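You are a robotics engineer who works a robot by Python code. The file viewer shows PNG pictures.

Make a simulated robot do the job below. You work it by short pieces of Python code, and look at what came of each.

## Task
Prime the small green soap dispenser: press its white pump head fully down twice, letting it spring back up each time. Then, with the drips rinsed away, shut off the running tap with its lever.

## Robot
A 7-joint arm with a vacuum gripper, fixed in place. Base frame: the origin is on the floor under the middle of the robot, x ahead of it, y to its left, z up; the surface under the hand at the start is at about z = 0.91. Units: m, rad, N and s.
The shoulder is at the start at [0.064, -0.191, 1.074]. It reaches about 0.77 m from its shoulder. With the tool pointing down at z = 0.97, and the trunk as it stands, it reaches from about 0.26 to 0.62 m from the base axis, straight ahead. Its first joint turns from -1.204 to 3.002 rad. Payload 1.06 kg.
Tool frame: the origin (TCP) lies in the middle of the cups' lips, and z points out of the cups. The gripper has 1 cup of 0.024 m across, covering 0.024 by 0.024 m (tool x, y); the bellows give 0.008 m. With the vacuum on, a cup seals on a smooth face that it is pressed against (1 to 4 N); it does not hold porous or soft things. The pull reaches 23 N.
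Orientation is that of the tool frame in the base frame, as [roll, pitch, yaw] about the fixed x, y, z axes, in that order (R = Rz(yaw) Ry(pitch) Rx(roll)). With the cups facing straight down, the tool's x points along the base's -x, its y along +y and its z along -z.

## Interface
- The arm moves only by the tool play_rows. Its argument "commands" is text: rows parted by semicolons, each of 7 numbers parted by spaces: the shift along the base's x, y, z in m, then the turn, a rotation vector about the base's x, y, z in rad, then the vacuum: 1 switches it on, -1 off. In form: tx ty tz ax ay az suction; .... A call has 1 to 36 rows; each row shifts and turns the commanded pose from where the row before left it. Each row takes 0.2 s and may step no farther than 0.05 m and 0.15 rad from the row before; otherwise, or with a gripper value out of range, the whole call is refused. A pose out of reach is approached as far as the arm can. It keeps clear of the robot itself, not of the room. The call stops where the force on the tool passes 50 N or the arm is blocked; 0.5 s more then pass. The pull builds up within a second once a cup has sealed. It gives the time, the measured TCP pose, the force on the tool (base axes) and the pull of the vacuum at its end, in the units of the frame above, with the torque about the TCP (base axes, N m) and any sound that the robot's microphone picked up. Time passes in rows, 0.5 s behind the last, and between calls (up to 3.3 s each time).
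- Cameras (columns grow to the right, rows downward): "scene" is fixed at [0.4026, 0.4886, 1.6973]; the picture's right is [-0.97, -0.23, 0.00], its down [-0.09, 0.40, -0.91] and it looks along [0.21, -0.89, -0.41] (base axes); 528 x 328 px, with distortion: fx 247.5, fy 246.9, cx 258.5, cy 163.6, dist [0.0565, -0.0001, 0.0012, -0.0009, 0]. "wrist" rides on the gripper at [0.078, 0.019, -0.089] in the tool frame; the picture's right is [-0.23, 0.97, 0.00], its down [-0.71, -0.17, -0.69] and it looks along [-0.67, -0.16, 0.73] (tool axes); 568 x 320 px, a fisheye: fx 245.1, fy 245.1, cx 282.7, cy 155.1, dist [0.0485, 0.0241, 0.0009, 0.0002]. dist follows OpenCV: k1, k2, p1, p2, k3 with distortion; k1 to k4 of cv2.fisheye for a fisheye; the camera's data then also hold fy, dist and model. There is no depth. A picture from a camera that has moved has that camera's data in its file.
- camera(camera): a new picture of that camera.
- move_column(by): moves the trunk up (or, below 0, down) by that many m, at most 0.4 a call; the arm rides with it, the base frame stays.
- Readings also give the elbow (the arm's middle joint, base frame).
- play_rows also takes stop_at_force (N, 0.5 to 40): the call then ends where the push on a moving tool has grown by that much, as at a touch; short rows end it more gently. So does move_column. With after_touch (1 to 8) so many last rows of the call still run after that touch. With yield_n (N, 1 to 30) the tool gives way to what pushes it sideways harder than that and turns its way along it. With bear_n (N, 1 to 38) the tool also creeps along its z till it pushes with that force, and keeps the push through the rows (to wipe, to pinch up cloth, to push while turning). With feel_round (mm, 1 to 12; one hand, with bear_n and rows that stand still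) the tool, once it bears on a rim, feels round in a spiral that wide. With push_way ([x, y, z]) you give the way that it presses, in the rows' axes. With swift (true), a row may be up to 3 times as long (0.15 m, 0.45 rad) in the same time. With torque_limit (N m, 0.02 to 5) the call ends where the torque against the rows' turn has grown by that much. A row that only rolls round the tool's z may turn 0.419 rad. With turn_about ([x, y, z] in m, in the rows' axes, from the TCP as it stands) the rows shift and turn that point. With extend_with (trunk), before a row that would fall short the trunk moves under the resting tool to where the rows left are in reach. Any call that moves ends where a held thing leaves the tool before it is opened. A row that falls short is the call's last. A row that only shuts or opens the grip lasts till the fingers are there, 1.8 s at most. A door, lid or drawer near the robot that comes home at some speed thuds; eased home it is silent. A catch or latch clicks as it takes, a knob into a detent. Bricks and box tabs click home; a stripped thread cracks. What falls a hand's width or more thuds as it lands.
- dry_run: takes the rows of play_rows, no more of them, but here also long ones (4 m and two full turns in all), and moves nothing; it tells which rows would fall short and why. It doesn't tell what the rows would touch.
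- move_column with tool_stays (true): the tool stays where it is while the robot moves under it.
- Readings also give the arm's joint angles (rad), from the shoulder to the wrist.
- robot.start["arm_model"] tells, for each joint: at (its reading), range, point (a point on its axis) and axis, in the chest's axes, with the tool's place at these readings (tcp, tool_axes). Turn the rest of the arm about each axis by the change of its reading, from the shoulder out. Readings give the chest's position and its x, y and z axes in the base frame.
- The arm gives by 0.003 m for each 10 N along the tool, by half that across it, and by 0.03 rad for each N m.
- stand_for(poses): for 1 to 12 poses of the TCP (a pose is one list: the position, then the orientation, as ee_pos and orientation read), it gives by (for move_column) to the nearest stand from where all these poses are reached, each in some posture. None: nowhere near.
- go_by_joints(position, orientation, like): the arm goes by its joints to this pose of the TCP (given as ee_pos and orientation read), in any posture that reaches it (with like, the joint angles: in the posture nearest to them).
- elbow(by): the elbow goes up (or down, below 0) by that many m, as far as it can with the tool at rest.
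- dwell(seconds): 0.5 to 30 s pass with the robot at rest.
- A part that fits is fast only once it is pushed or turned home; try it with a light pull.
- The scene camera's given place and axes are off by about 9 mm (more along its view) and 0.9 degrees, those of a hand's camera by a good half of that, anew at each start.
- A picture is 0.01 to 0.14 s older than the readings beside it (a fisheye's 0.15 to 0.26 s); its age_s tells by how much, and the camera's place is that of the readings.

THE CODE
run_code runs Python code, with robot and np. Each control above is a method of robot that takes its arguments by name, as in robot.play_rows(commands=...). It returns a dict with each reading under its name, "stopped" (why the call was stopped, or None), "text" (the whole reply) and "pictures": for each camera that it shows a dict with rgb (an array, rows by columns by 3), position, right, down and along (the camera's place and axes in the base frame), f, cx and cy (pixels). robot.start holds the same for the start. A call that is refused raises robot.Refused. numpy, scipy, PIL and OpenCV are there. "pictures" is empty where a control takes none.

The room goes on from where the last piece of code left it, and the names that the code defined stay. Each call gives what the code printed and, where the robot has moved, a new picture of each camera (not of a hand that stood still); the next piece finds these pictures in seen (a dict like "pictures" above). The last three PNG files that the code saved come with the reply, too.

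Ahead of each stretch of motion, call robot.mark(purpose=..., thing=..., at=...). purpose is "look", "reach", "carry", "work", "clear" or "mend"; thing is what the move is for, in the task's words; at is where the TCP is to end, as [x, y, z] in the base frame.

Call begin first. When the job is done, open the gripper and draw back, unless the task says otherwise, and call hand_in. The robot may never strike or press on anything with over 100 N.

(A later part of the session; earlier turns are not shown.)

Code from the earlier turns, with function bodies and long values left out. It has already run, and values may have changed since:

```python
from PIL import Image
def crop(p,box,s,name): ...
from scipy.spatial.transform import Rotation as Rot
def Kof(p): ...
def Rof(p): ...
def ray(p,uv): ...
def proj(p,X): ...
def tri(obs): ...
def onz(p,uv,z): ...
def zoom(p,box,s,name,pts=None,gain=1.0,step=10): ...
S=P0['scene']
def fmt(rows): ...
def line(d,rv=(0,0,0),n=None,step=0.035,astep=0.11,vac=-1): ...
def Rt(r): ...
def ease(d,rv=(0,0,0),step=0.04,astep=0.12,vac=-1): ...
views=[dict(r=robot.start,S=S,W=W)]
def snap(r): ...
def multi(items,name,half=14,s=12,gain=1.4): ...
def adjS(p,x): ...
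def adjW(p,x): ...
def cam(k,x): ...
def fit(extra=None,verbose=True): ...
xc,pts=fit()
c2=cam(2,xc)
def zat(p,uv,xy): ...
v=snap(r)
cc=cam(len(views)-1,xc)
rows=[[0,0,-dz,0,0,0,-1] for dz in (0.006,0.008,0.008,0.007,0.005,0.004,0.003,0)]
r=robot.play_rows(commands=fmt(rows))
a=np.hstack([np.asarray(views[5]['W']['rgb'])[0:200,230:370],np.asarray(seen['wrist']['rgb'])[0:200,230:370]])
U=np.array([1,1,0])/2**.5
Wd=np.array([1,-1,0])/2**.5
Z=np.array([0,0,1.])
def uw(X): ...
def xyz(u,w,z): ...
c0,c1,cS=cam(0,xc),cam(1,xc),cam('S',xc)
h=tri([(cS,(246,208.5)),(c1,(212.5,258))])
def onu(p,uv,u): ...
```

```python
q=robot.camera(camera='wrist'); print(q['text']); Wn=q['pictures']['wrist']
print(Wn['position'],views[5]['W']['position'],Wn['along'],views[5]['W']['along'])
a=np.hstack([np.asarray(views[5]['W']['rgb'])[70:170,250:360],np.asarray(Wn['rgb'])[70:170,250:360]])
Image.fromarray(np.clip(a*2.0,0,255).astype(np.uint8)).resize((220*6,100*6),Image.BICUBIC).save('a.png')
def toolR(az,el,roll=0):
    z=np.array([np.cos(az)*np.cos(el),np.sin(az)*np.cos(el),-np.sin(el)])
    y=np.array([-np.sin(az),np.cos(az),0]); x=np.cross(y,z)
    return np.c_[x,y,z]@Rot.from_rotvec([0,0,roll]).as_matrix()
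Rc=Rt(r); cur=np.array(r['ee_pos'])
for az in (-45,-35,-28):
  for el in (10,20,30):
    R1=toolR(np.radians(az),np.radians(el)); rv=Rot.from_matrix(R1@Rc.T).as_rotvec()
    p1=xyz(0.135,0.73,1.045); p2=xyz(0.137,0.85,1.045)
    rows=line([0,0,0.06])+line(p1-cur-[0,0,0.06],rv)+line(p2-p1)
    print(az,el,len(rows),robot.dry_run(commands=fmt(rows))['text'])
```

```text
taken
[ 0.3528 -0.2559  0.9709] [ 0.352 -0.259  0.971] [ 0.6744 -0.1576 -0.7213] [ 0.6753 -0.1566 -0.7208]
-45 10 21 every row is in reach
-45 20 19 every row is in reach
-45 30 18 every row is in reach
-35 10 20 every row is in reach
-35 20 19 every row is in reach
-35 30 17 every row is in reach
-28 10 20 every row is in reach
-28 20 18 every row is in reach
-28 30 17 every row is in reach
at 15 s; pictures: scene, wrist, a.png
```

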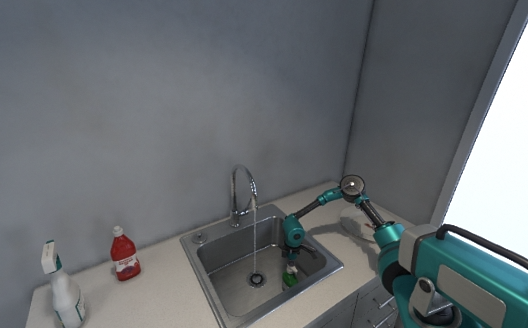

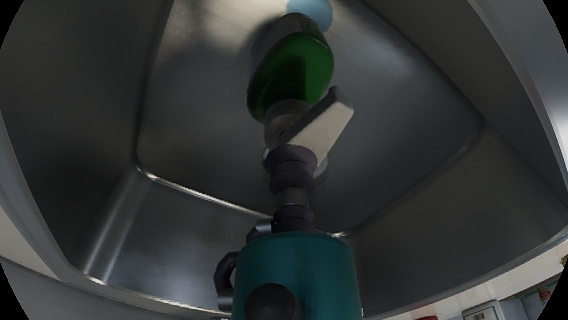

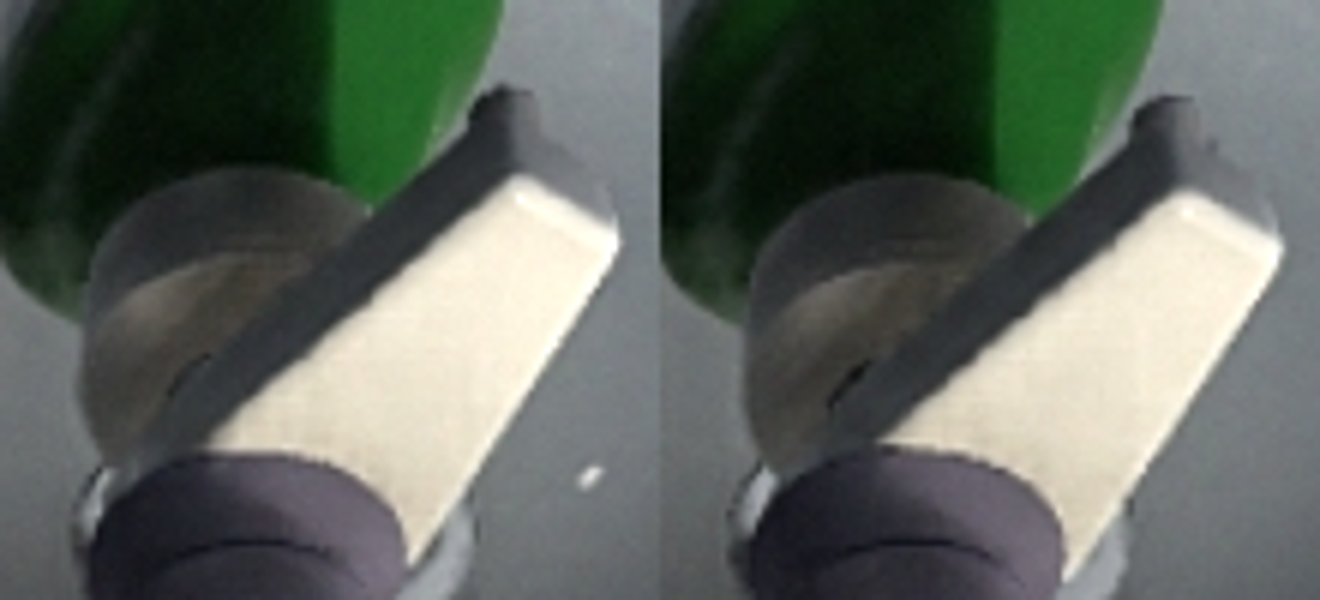

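```python
robot.mark(purpose='clear',thing='white pump head of the green soap dispenser',at=[0.431,-0.277,0.95])
r=robot.play_rows(commands=fmt(ease([0,0,0.08],step=0.022)))
print(r['text'])
v=snap(r); Wa=v['W']
r=robot.dwell(seconds=4); print(r['t'])
Wb=robot.camera(camera='wrist')['pictures']['wrist']
a=np.hstack([np.asarray(Wa['rgb'])[0:140,240:360],np.asarray(Wb['rgb'])[0:140,240:360]])
Image.fromarray(np.clip(a*1.3,0,255).astype(np.uint8)).resize((240*5,140*5),Image.BICUBIC).save('a.png')
zoom(v['S'],(270,240,320,295),15,'b.png',gain=1.4)
```

```text
t: 16.3
ee_pos: [0.4311, -0.2786, 0.9522]
orientation: [3.14, 0.0, -3.141]
force: [-0.5, -0.4, 0.4]
ft_torque: [-0.03, 0.0, 0.02]
pull: 0.1
joint angles: [-0.115, 2.274, 0.389, 1.731, -1.03, 1.187, -2.738]
elbow: [0.2015, -0.4145, 1.2276]
joints allow a turn about the tool's z of: [5.934, -0.349]
trunk travel left (down, up): [-0.368, 0.124]
chest position: [0.0466, 0.0006, 1.0818]
chest axes: [[0.8812, 0.0, -0.4728], [0.0, 1.0, 0.0], [0.4728, 0.0, 0.8812]]
20.3
at 20 s; pictures: scene, wrist, a.png, b.png
```

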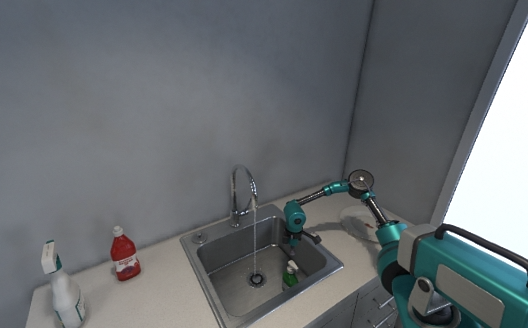

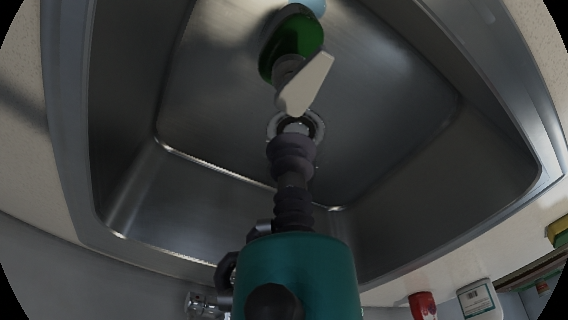

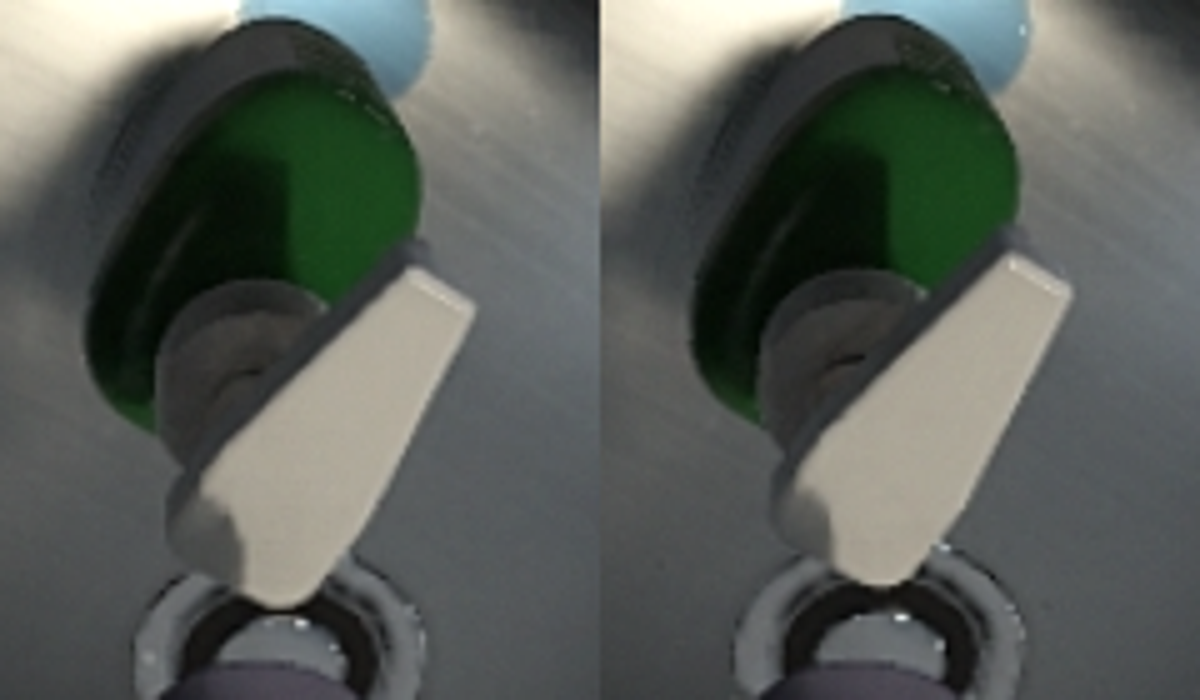

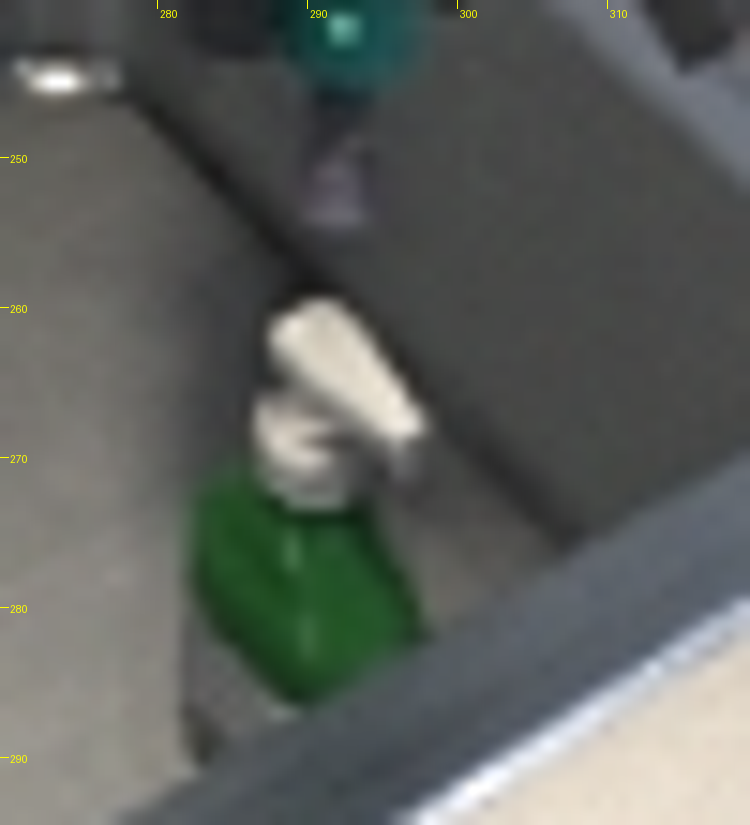

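```python
r=robot.dwell(seconds=15); print(r['t'])
Wc=robot.camera(camera='wrist')['pictures']['wrist']
a=np.hstack([np.asarray(Wb['rgb'])[0:50,270:340],np.asarray(Wc['rgb'])[0:50,270:340]])
Image.fromarray(np.clip(a*1.2,0,255).astype(np.uint8)).resize((140*9,50*9),Image.BICUBIC).save('a.png')
for p in (Wb,Wc):
    a=np.asarray(p['rgb'])[0:40,270:340].astype(int); print(((a[...,2]-a[...,0])>25).sum())
```

```text
35.3
268
265
at 35 s; pictures: scene, wrist, a.png
```

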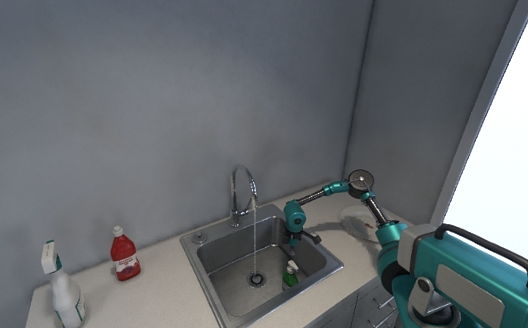

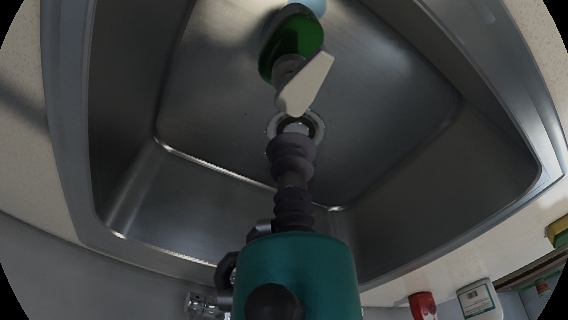

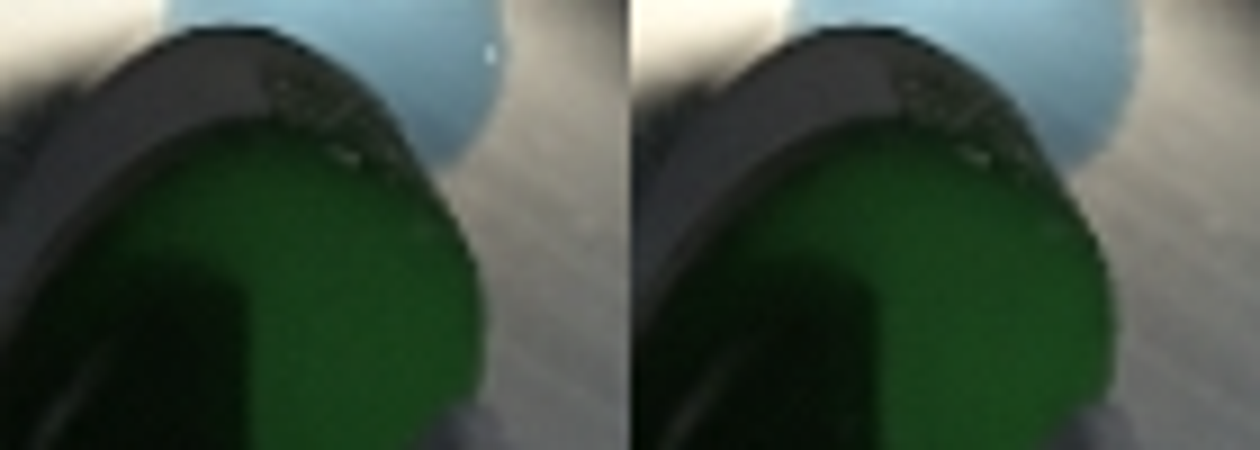

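```python
Rc=Rt(r); cur=np.array(r['ee_pos'])
R1=toolR(np.radians(-36),np.radians(6)); rv=Rot.from_matrix(R1@Rc.T).as_rotvec()
p1=xyz(0.132,0.725,1.035)
n=16; w=np.sin(np.pi*(np.arange(n)+.5)/n)**0.5; s=np.r_[0,np.cumsum(w)/w.sum()]
a0=uw(cur); a1=uw(p1)
path=np.array([xyz(a0[0]+(a1[0]-a0[0])*t**2,a0[1]+(a1[1]-a0[1])*t,a0[2]+(a1[2]-a0[2])*(1-(1-t)**1.8)) for t in s])
rows=[[*d,*(rv*k),-1] for d,k in zip(np.diff(path,axis=0),np.diff(s))]
for t,p in list(zip(s,path))[::2]:
    R=Rot.from_rotvec(rv*t).as_matrix()@Rc
    print(uw(p),'cam',uw(p+R@[0.078,0.019,-0.089]),'wrist',uw(p+R@[0,0,-0.183]))
dr=robot.dry_run(commands=fmt(rows+line(xyz(0.005,0.13,0.01))))
print(dr['text'],np.abs(np.linalg.norm(np.array(rows)[:,3:6],axis=1)).max())
if 'every row is in reach' in dr['text']:
    robot.mark(purpose='reach',thing='tap lever',at=p1.tolist())
    r=robot.play_rows(commands=fmt(rows))
    print(r['text'])
    v=snap(r)
    zoom(v['S'],(215,158,345,268),8,'b.png',gain=1.3)
```

```text
[0.1079 0.5019 0.952 ] cam [0.0662 0.4336 1.0412] wrist [0.108  0.5024 1.135 ]
[0.108  0.5174 0.9621] cam [0.0649 0.4397 1.0425] wrist [0.0998 0.5009 1.1442]
[0.1088 0.5444 0.9783] cam [0.065  0.4525 1.0415] wrist [0.0878 0.4981 1.1541]
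[0.1107 0.5775 0.9956] cam [0.0693 0.4722 1.035 ] wrist [0.0777 0.4959 1.1561]
[0.1139 0.6134 1.0112] cam [0.0788 0.4994 1.0229] wrist [0.073  0.4971 1.1463]
[0.1184 0.6494 1.0232] cam [0.0931 0.5334 1.0068] wrist [0.0753 0.504  1.1256]
[0.1237 0.6825 1.0308] cam [0.1099 0.5707 0.99  ] wrist [0.0839 0.5171 1.0983]
[0.1288 0.7095 1.0343] cam [0.1258 0.6052 0.9754] wrist [0.0953 0.5334 1.0713]
[0.132 0.725 1.035] cam [0.1356 0.6266 0.9667] wrist [0.1035 0.5452 1.0541]
every row is in reach 0.12811108205926516
t: 38.9
ee_pos: [0.6079, -0.4172, 1.0346]
orientation: [3.1, 1.467, 2.472]
force: [-0.5, 0.3, -0.2]
ft_torque: [-0.01, 0.0, 0.0]
pull: 0.1
joint angles: [-0.295, 2.367, 0.511, 1.681, -2.71, 1.117, -1.124]
elbow: [0.2416, -0.3942, 1.2148]
joints allow a turn about the tool's z of: [4.538, -2.094]
trunk travel left (down, up): [-0.368, 0.124]
chest position: [0.0465, 0.0006, 1.082]
chest axes: [[0.8813, 0.0, -0.4726], [0.0, 1.0, 0.0], [0.4726, 0.0, 0.8813]]
at 39 s; pictures: scene, wrist, b.png
```

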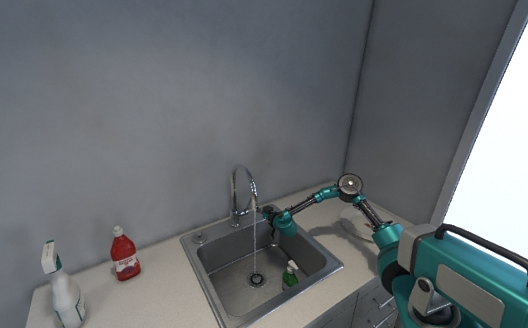

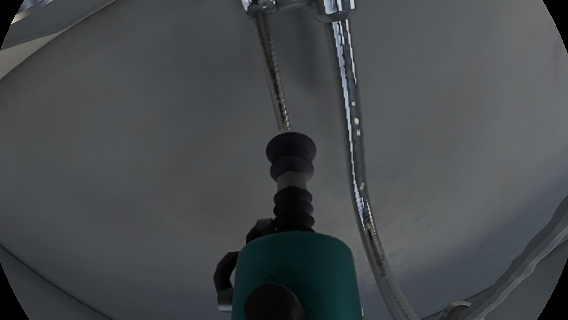

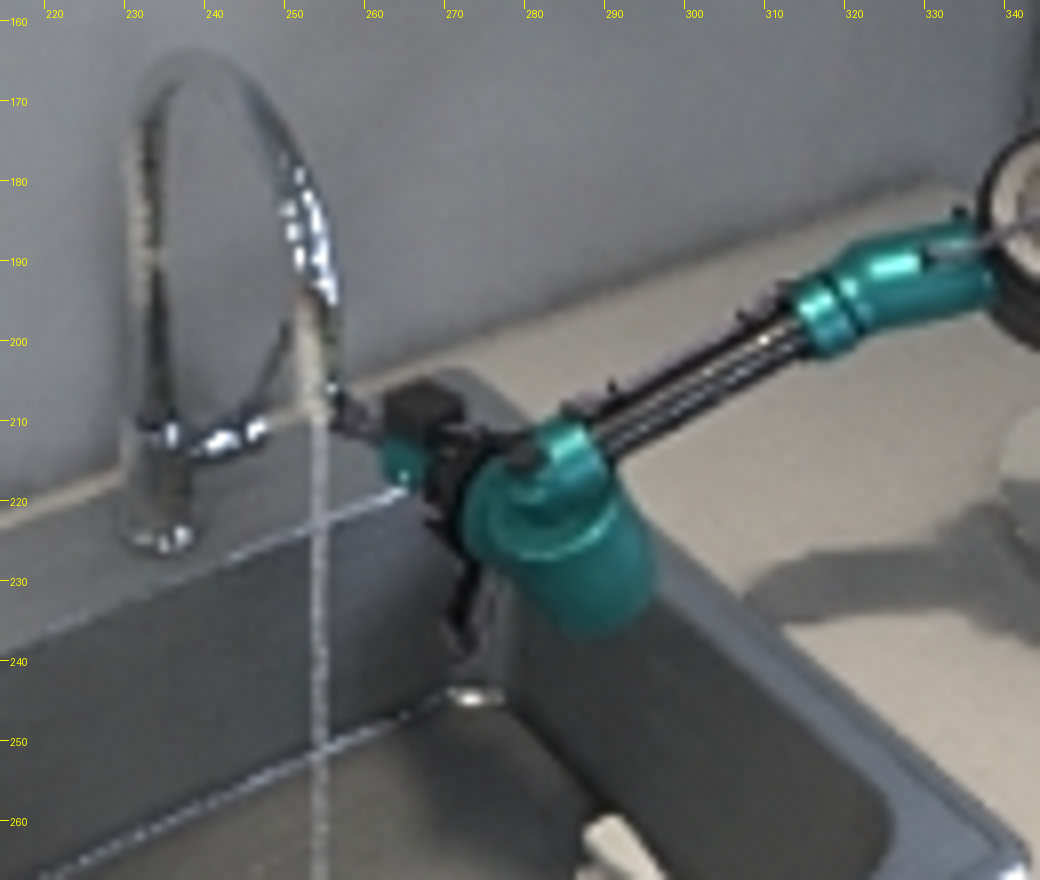

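```python
k=len(views)-1; ck=cam(k,xc)
lv=[xyz(0.137,0.833-L*np.sin(np.radians(26)),0.961+L*np.cos(np.radians(26))) for L in (0,0.02,0.04,0.06,0.08,0.106)]
zoom(ck,(220,0,380,160),7,'a.png',gain=2.0,pts=lv+[pts['reddot']])
print(uw(r['ee_pos']),uw(ck['position']))
```

```text
[0.1348 0.7249 1.0346] [0.1338 0.6254 0.9648]
at 39 s; pictures: a.png
```

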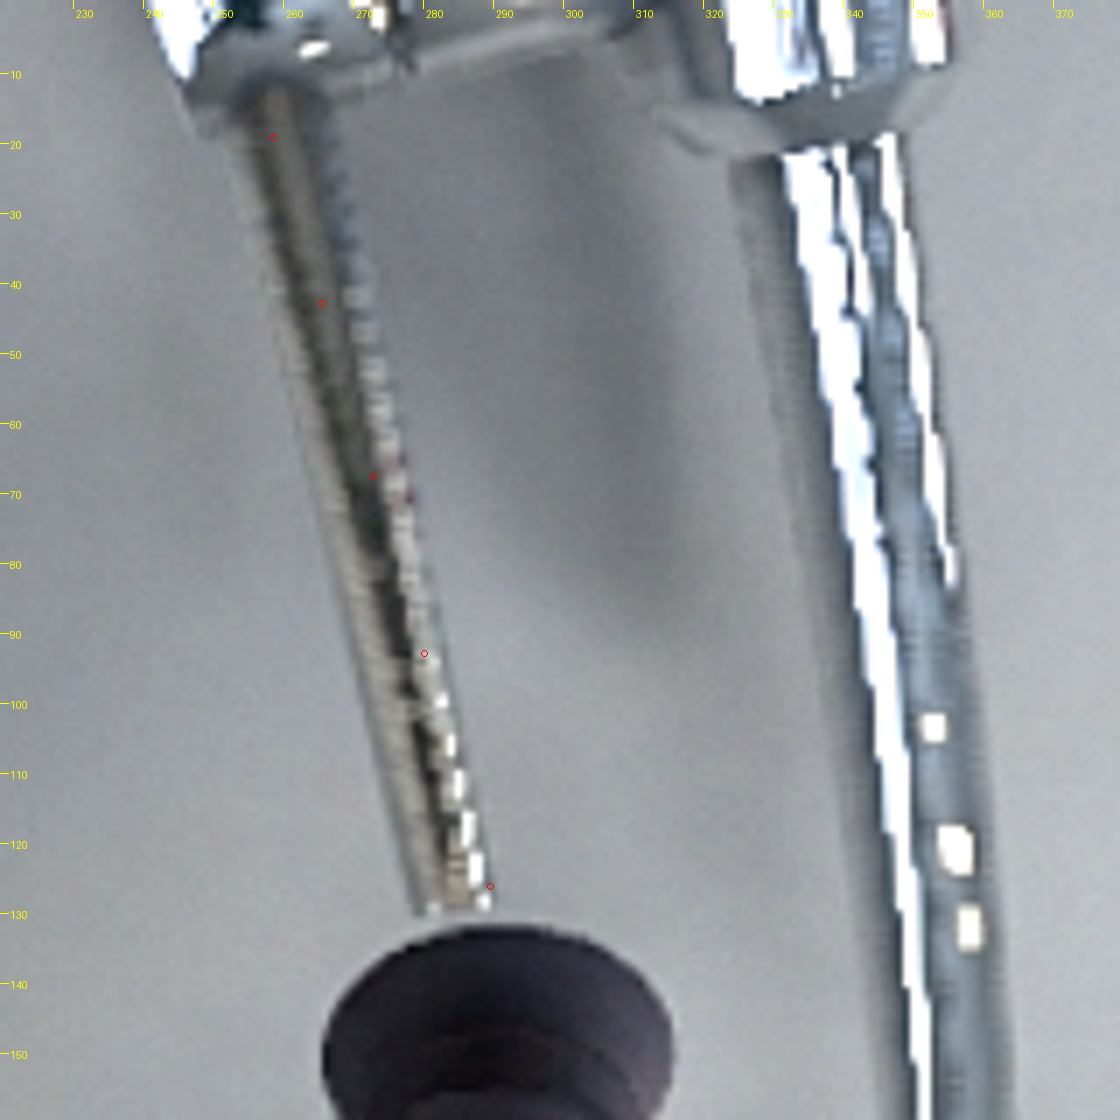

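```python
t=tri([(cS,(250.4,197.3)),(c1,(209.5,296)),(ck,(284,131))]);print(t,uw(t[0]))
cur=np.array(r['ee_pos'])
pa=xyz(0.1342,0.772,1.034); pb=xyz(0.1345,0.842,1.036)
robot.mark(purpose='work',thing='tap lever',at=xyz(0.1345,0.832,1.036).tolist())
rows=line(pa-cur,n=5)+line(pb-pa,n=20)
r=robot.play_rows(commands=fmt(rows),stop_at_force=10)
print(r['text']); print(uw(r['ee_pos']),uw(r['force']))
v=snap(r)
zoom(v['S'],(215,158,315,298),7,'b.png',gain=1.3)
zoom(v['W'],(180,0,440,220),4,'a.png',gain=2.0,step=20)
```

```text
(array([ 0.6505, -0.462 ,  1.0585]), [0.0025, 0.0033, 0.0014]) [0.1333 0.7867 1.0585]
t: 45.3
ee_pos: [0.6818, -0.496, 1.0389]
orientation: [3.109, 1.466, 2.481]
force: [-5.2, 2.5, 2.1]
ft_torque: [0.0, 0.0, 0.06]
pull: 0.1
joint angles: [-0.518, 2.449, 0.538, 1.101, -2.648, 0.709, -1.206]
elbow: [0.2811, -0.3747, 1.1808]
joints allow a turn about the tool's z of: [4.712, -1.92]
trunk travel left (down, up): [-0.368, 0.124]
chest position: [0.0456, 0.0003, 1.082]
chest axes: [[0.8816, -0.0002, -0.4721], [0.0, 1.0, -0.0004], [0.4721, 0.0004, 0.8816]]
stopped in row 25: the force on the tool changed by as much as was asked; the commanded pose now lies on the row's line, as far along as the tool got
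[0.1314 0.8328 1.0389] [-1.9092 -5.4447  2.1   ]
at 45 s; pictures: scene, wrist, b.png, a.png
```

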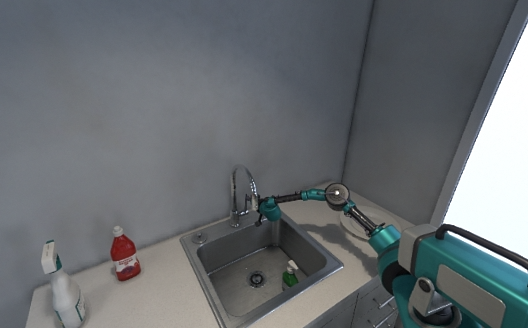

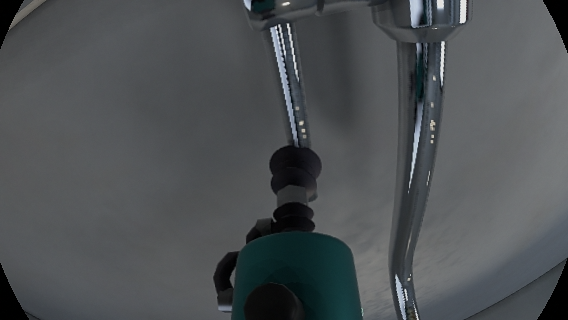

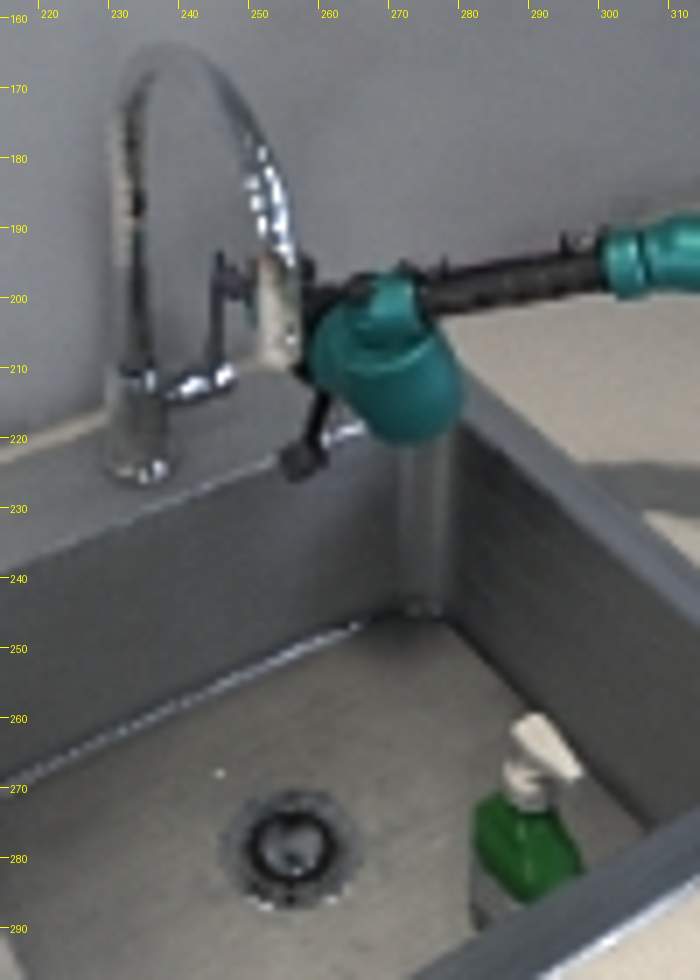

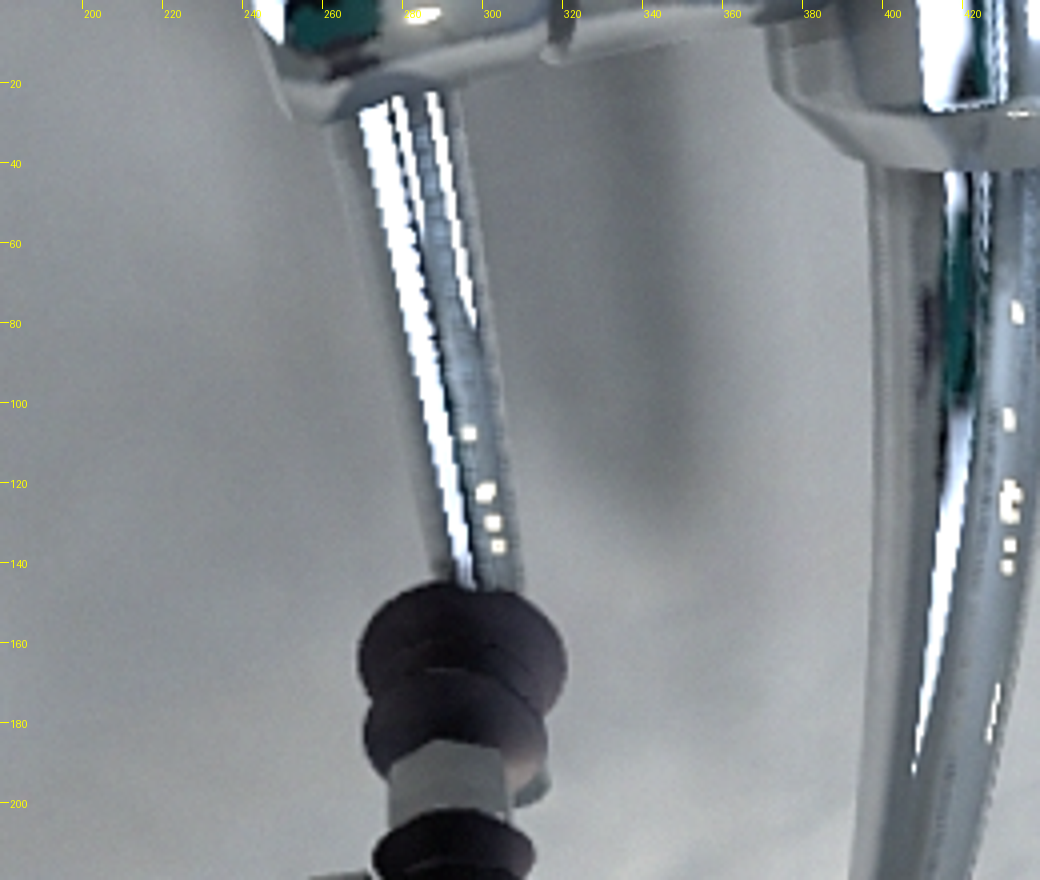

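```python
cur=np.array(r['ee_pos']); pe=xyz(0.095,0.69,1.06)
rows=ease(pe-cur,step=0.035)
dr=robot.dry_run(commands=fmt(rows)); print(dr['text'])
robot.mark(purpose='clear',thing='tap lever',at=pe.tolist())
r=robot.play_rows(commands=fmt(rows)); print(r['text'])
r=robot.dwell(seconds=2)
v=snap(r)
fr=[np.asarray(v['S']['rgb']).astype(float)]+[np.asarray(robot.camera(camera='scene')['pictures']['scene']['rgb']).astype(float) for _ in range(3)]
a=np.hstack([np.asarray(S['rgb'])[158:298,215:315],np.mean(fr,0)[158:298,215:315]])
Image.fromarray(np.clip(a*1.3,0,255).astype(np.uint8)).resize((200*7,140*7),Image.BICUBIC).save('a.png')
zoom(v['W'],(200,0,568,320),3,'b.png',gain=1.8,step=20)
```

```text
every row is in reach
t: 47.0
ee_pos: [0.5549, -0.4234, 1.0551]
orientation: [3.113, 1.464, 2.483]
force: [-0.3, -0.4, -0.5]
ft_torque: [0.0, 0.01, 0.01]
pull: 0.1
joint angles: [-0.066, 2.257, 0.393, 1.909, -2.71, 1.176, -1.164]
elbow: [0.1905, -0.4184, 1.2286]
joints allow a turn about the tool's z of: [4.712, -2.094]
trunk travel left (down, up): [-0.368, 0.124]
chest position: [0.0464, 0.0006, 1.084]
chest axes: [[0.882, 0.0, -0.4713], [0.0, 1.0, 0.0], [0.4713, 0.0, 0.882]]
at 49 s; pictures: scene, wrist, a.png, b.png
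```

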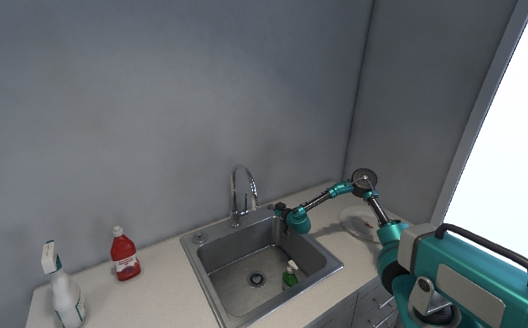

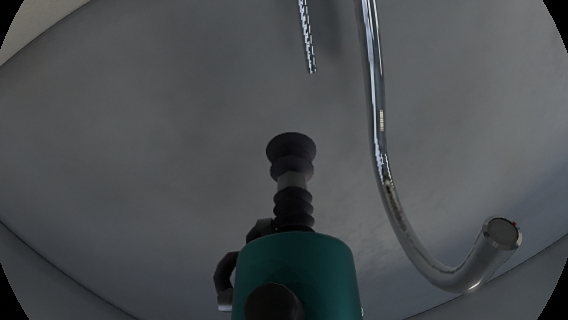

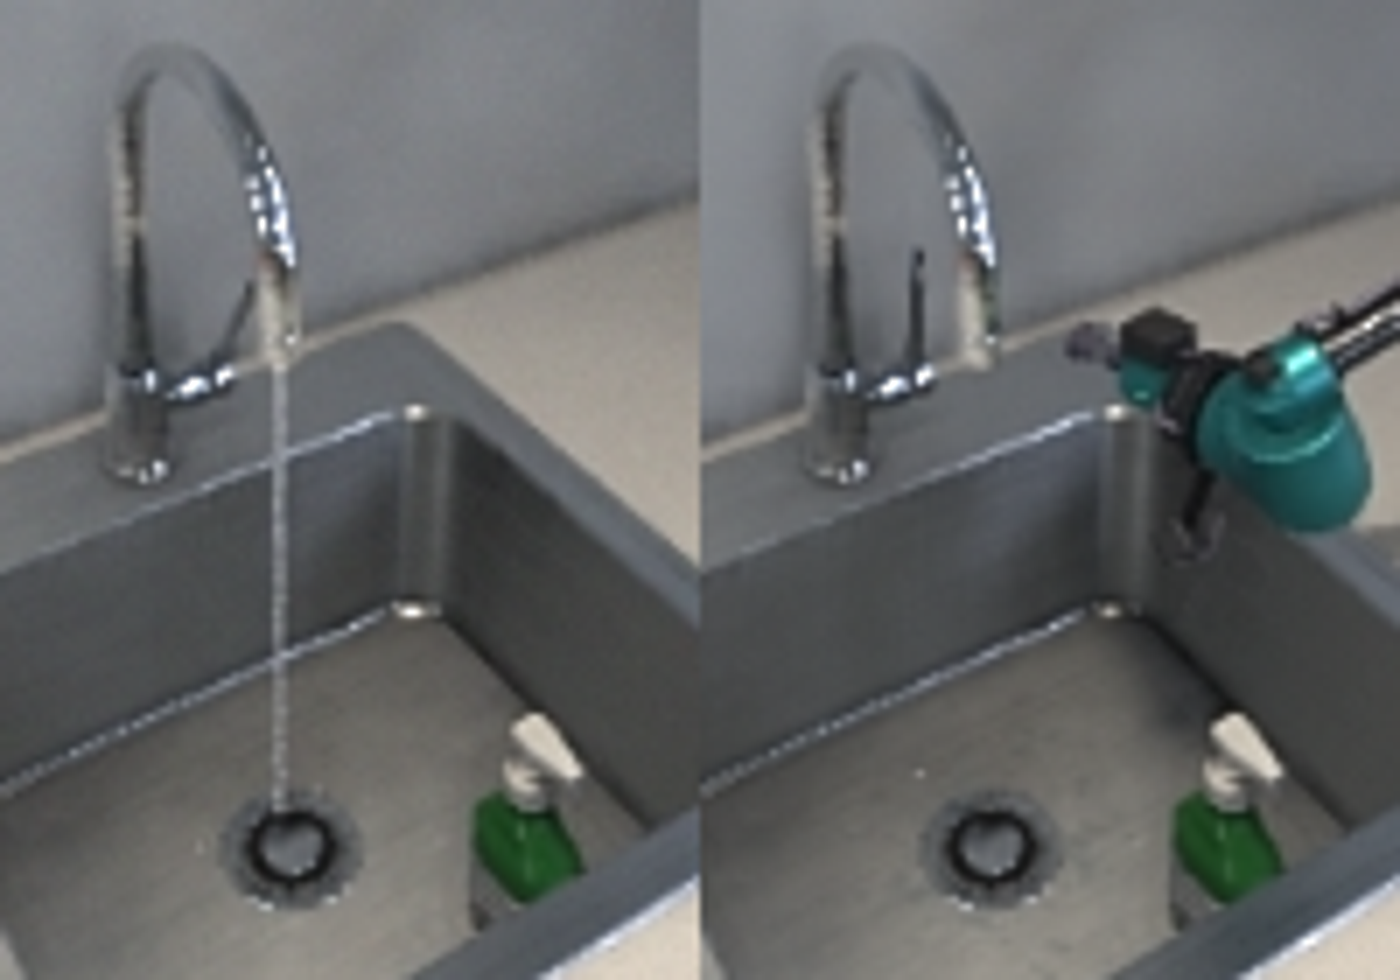

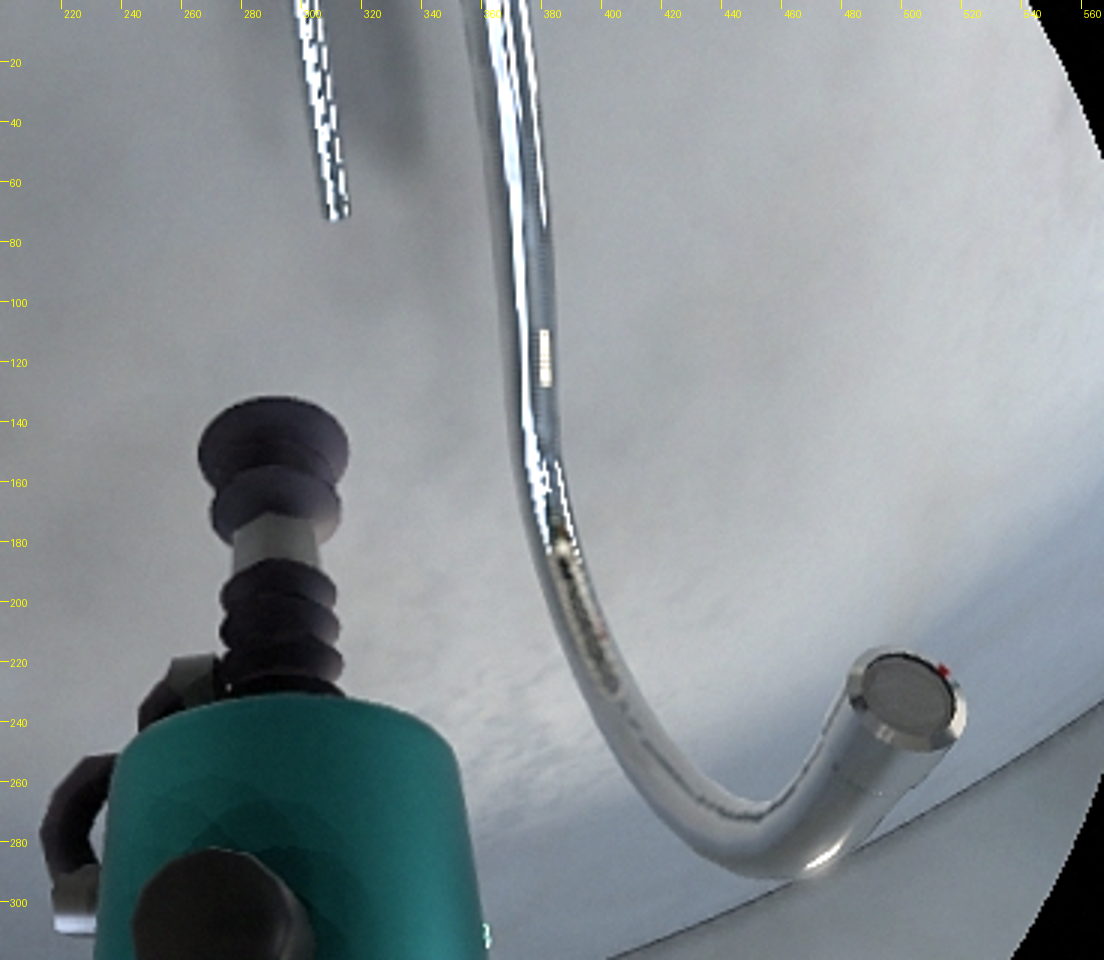

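Request:
hand_in()

```text
Handed in.
```

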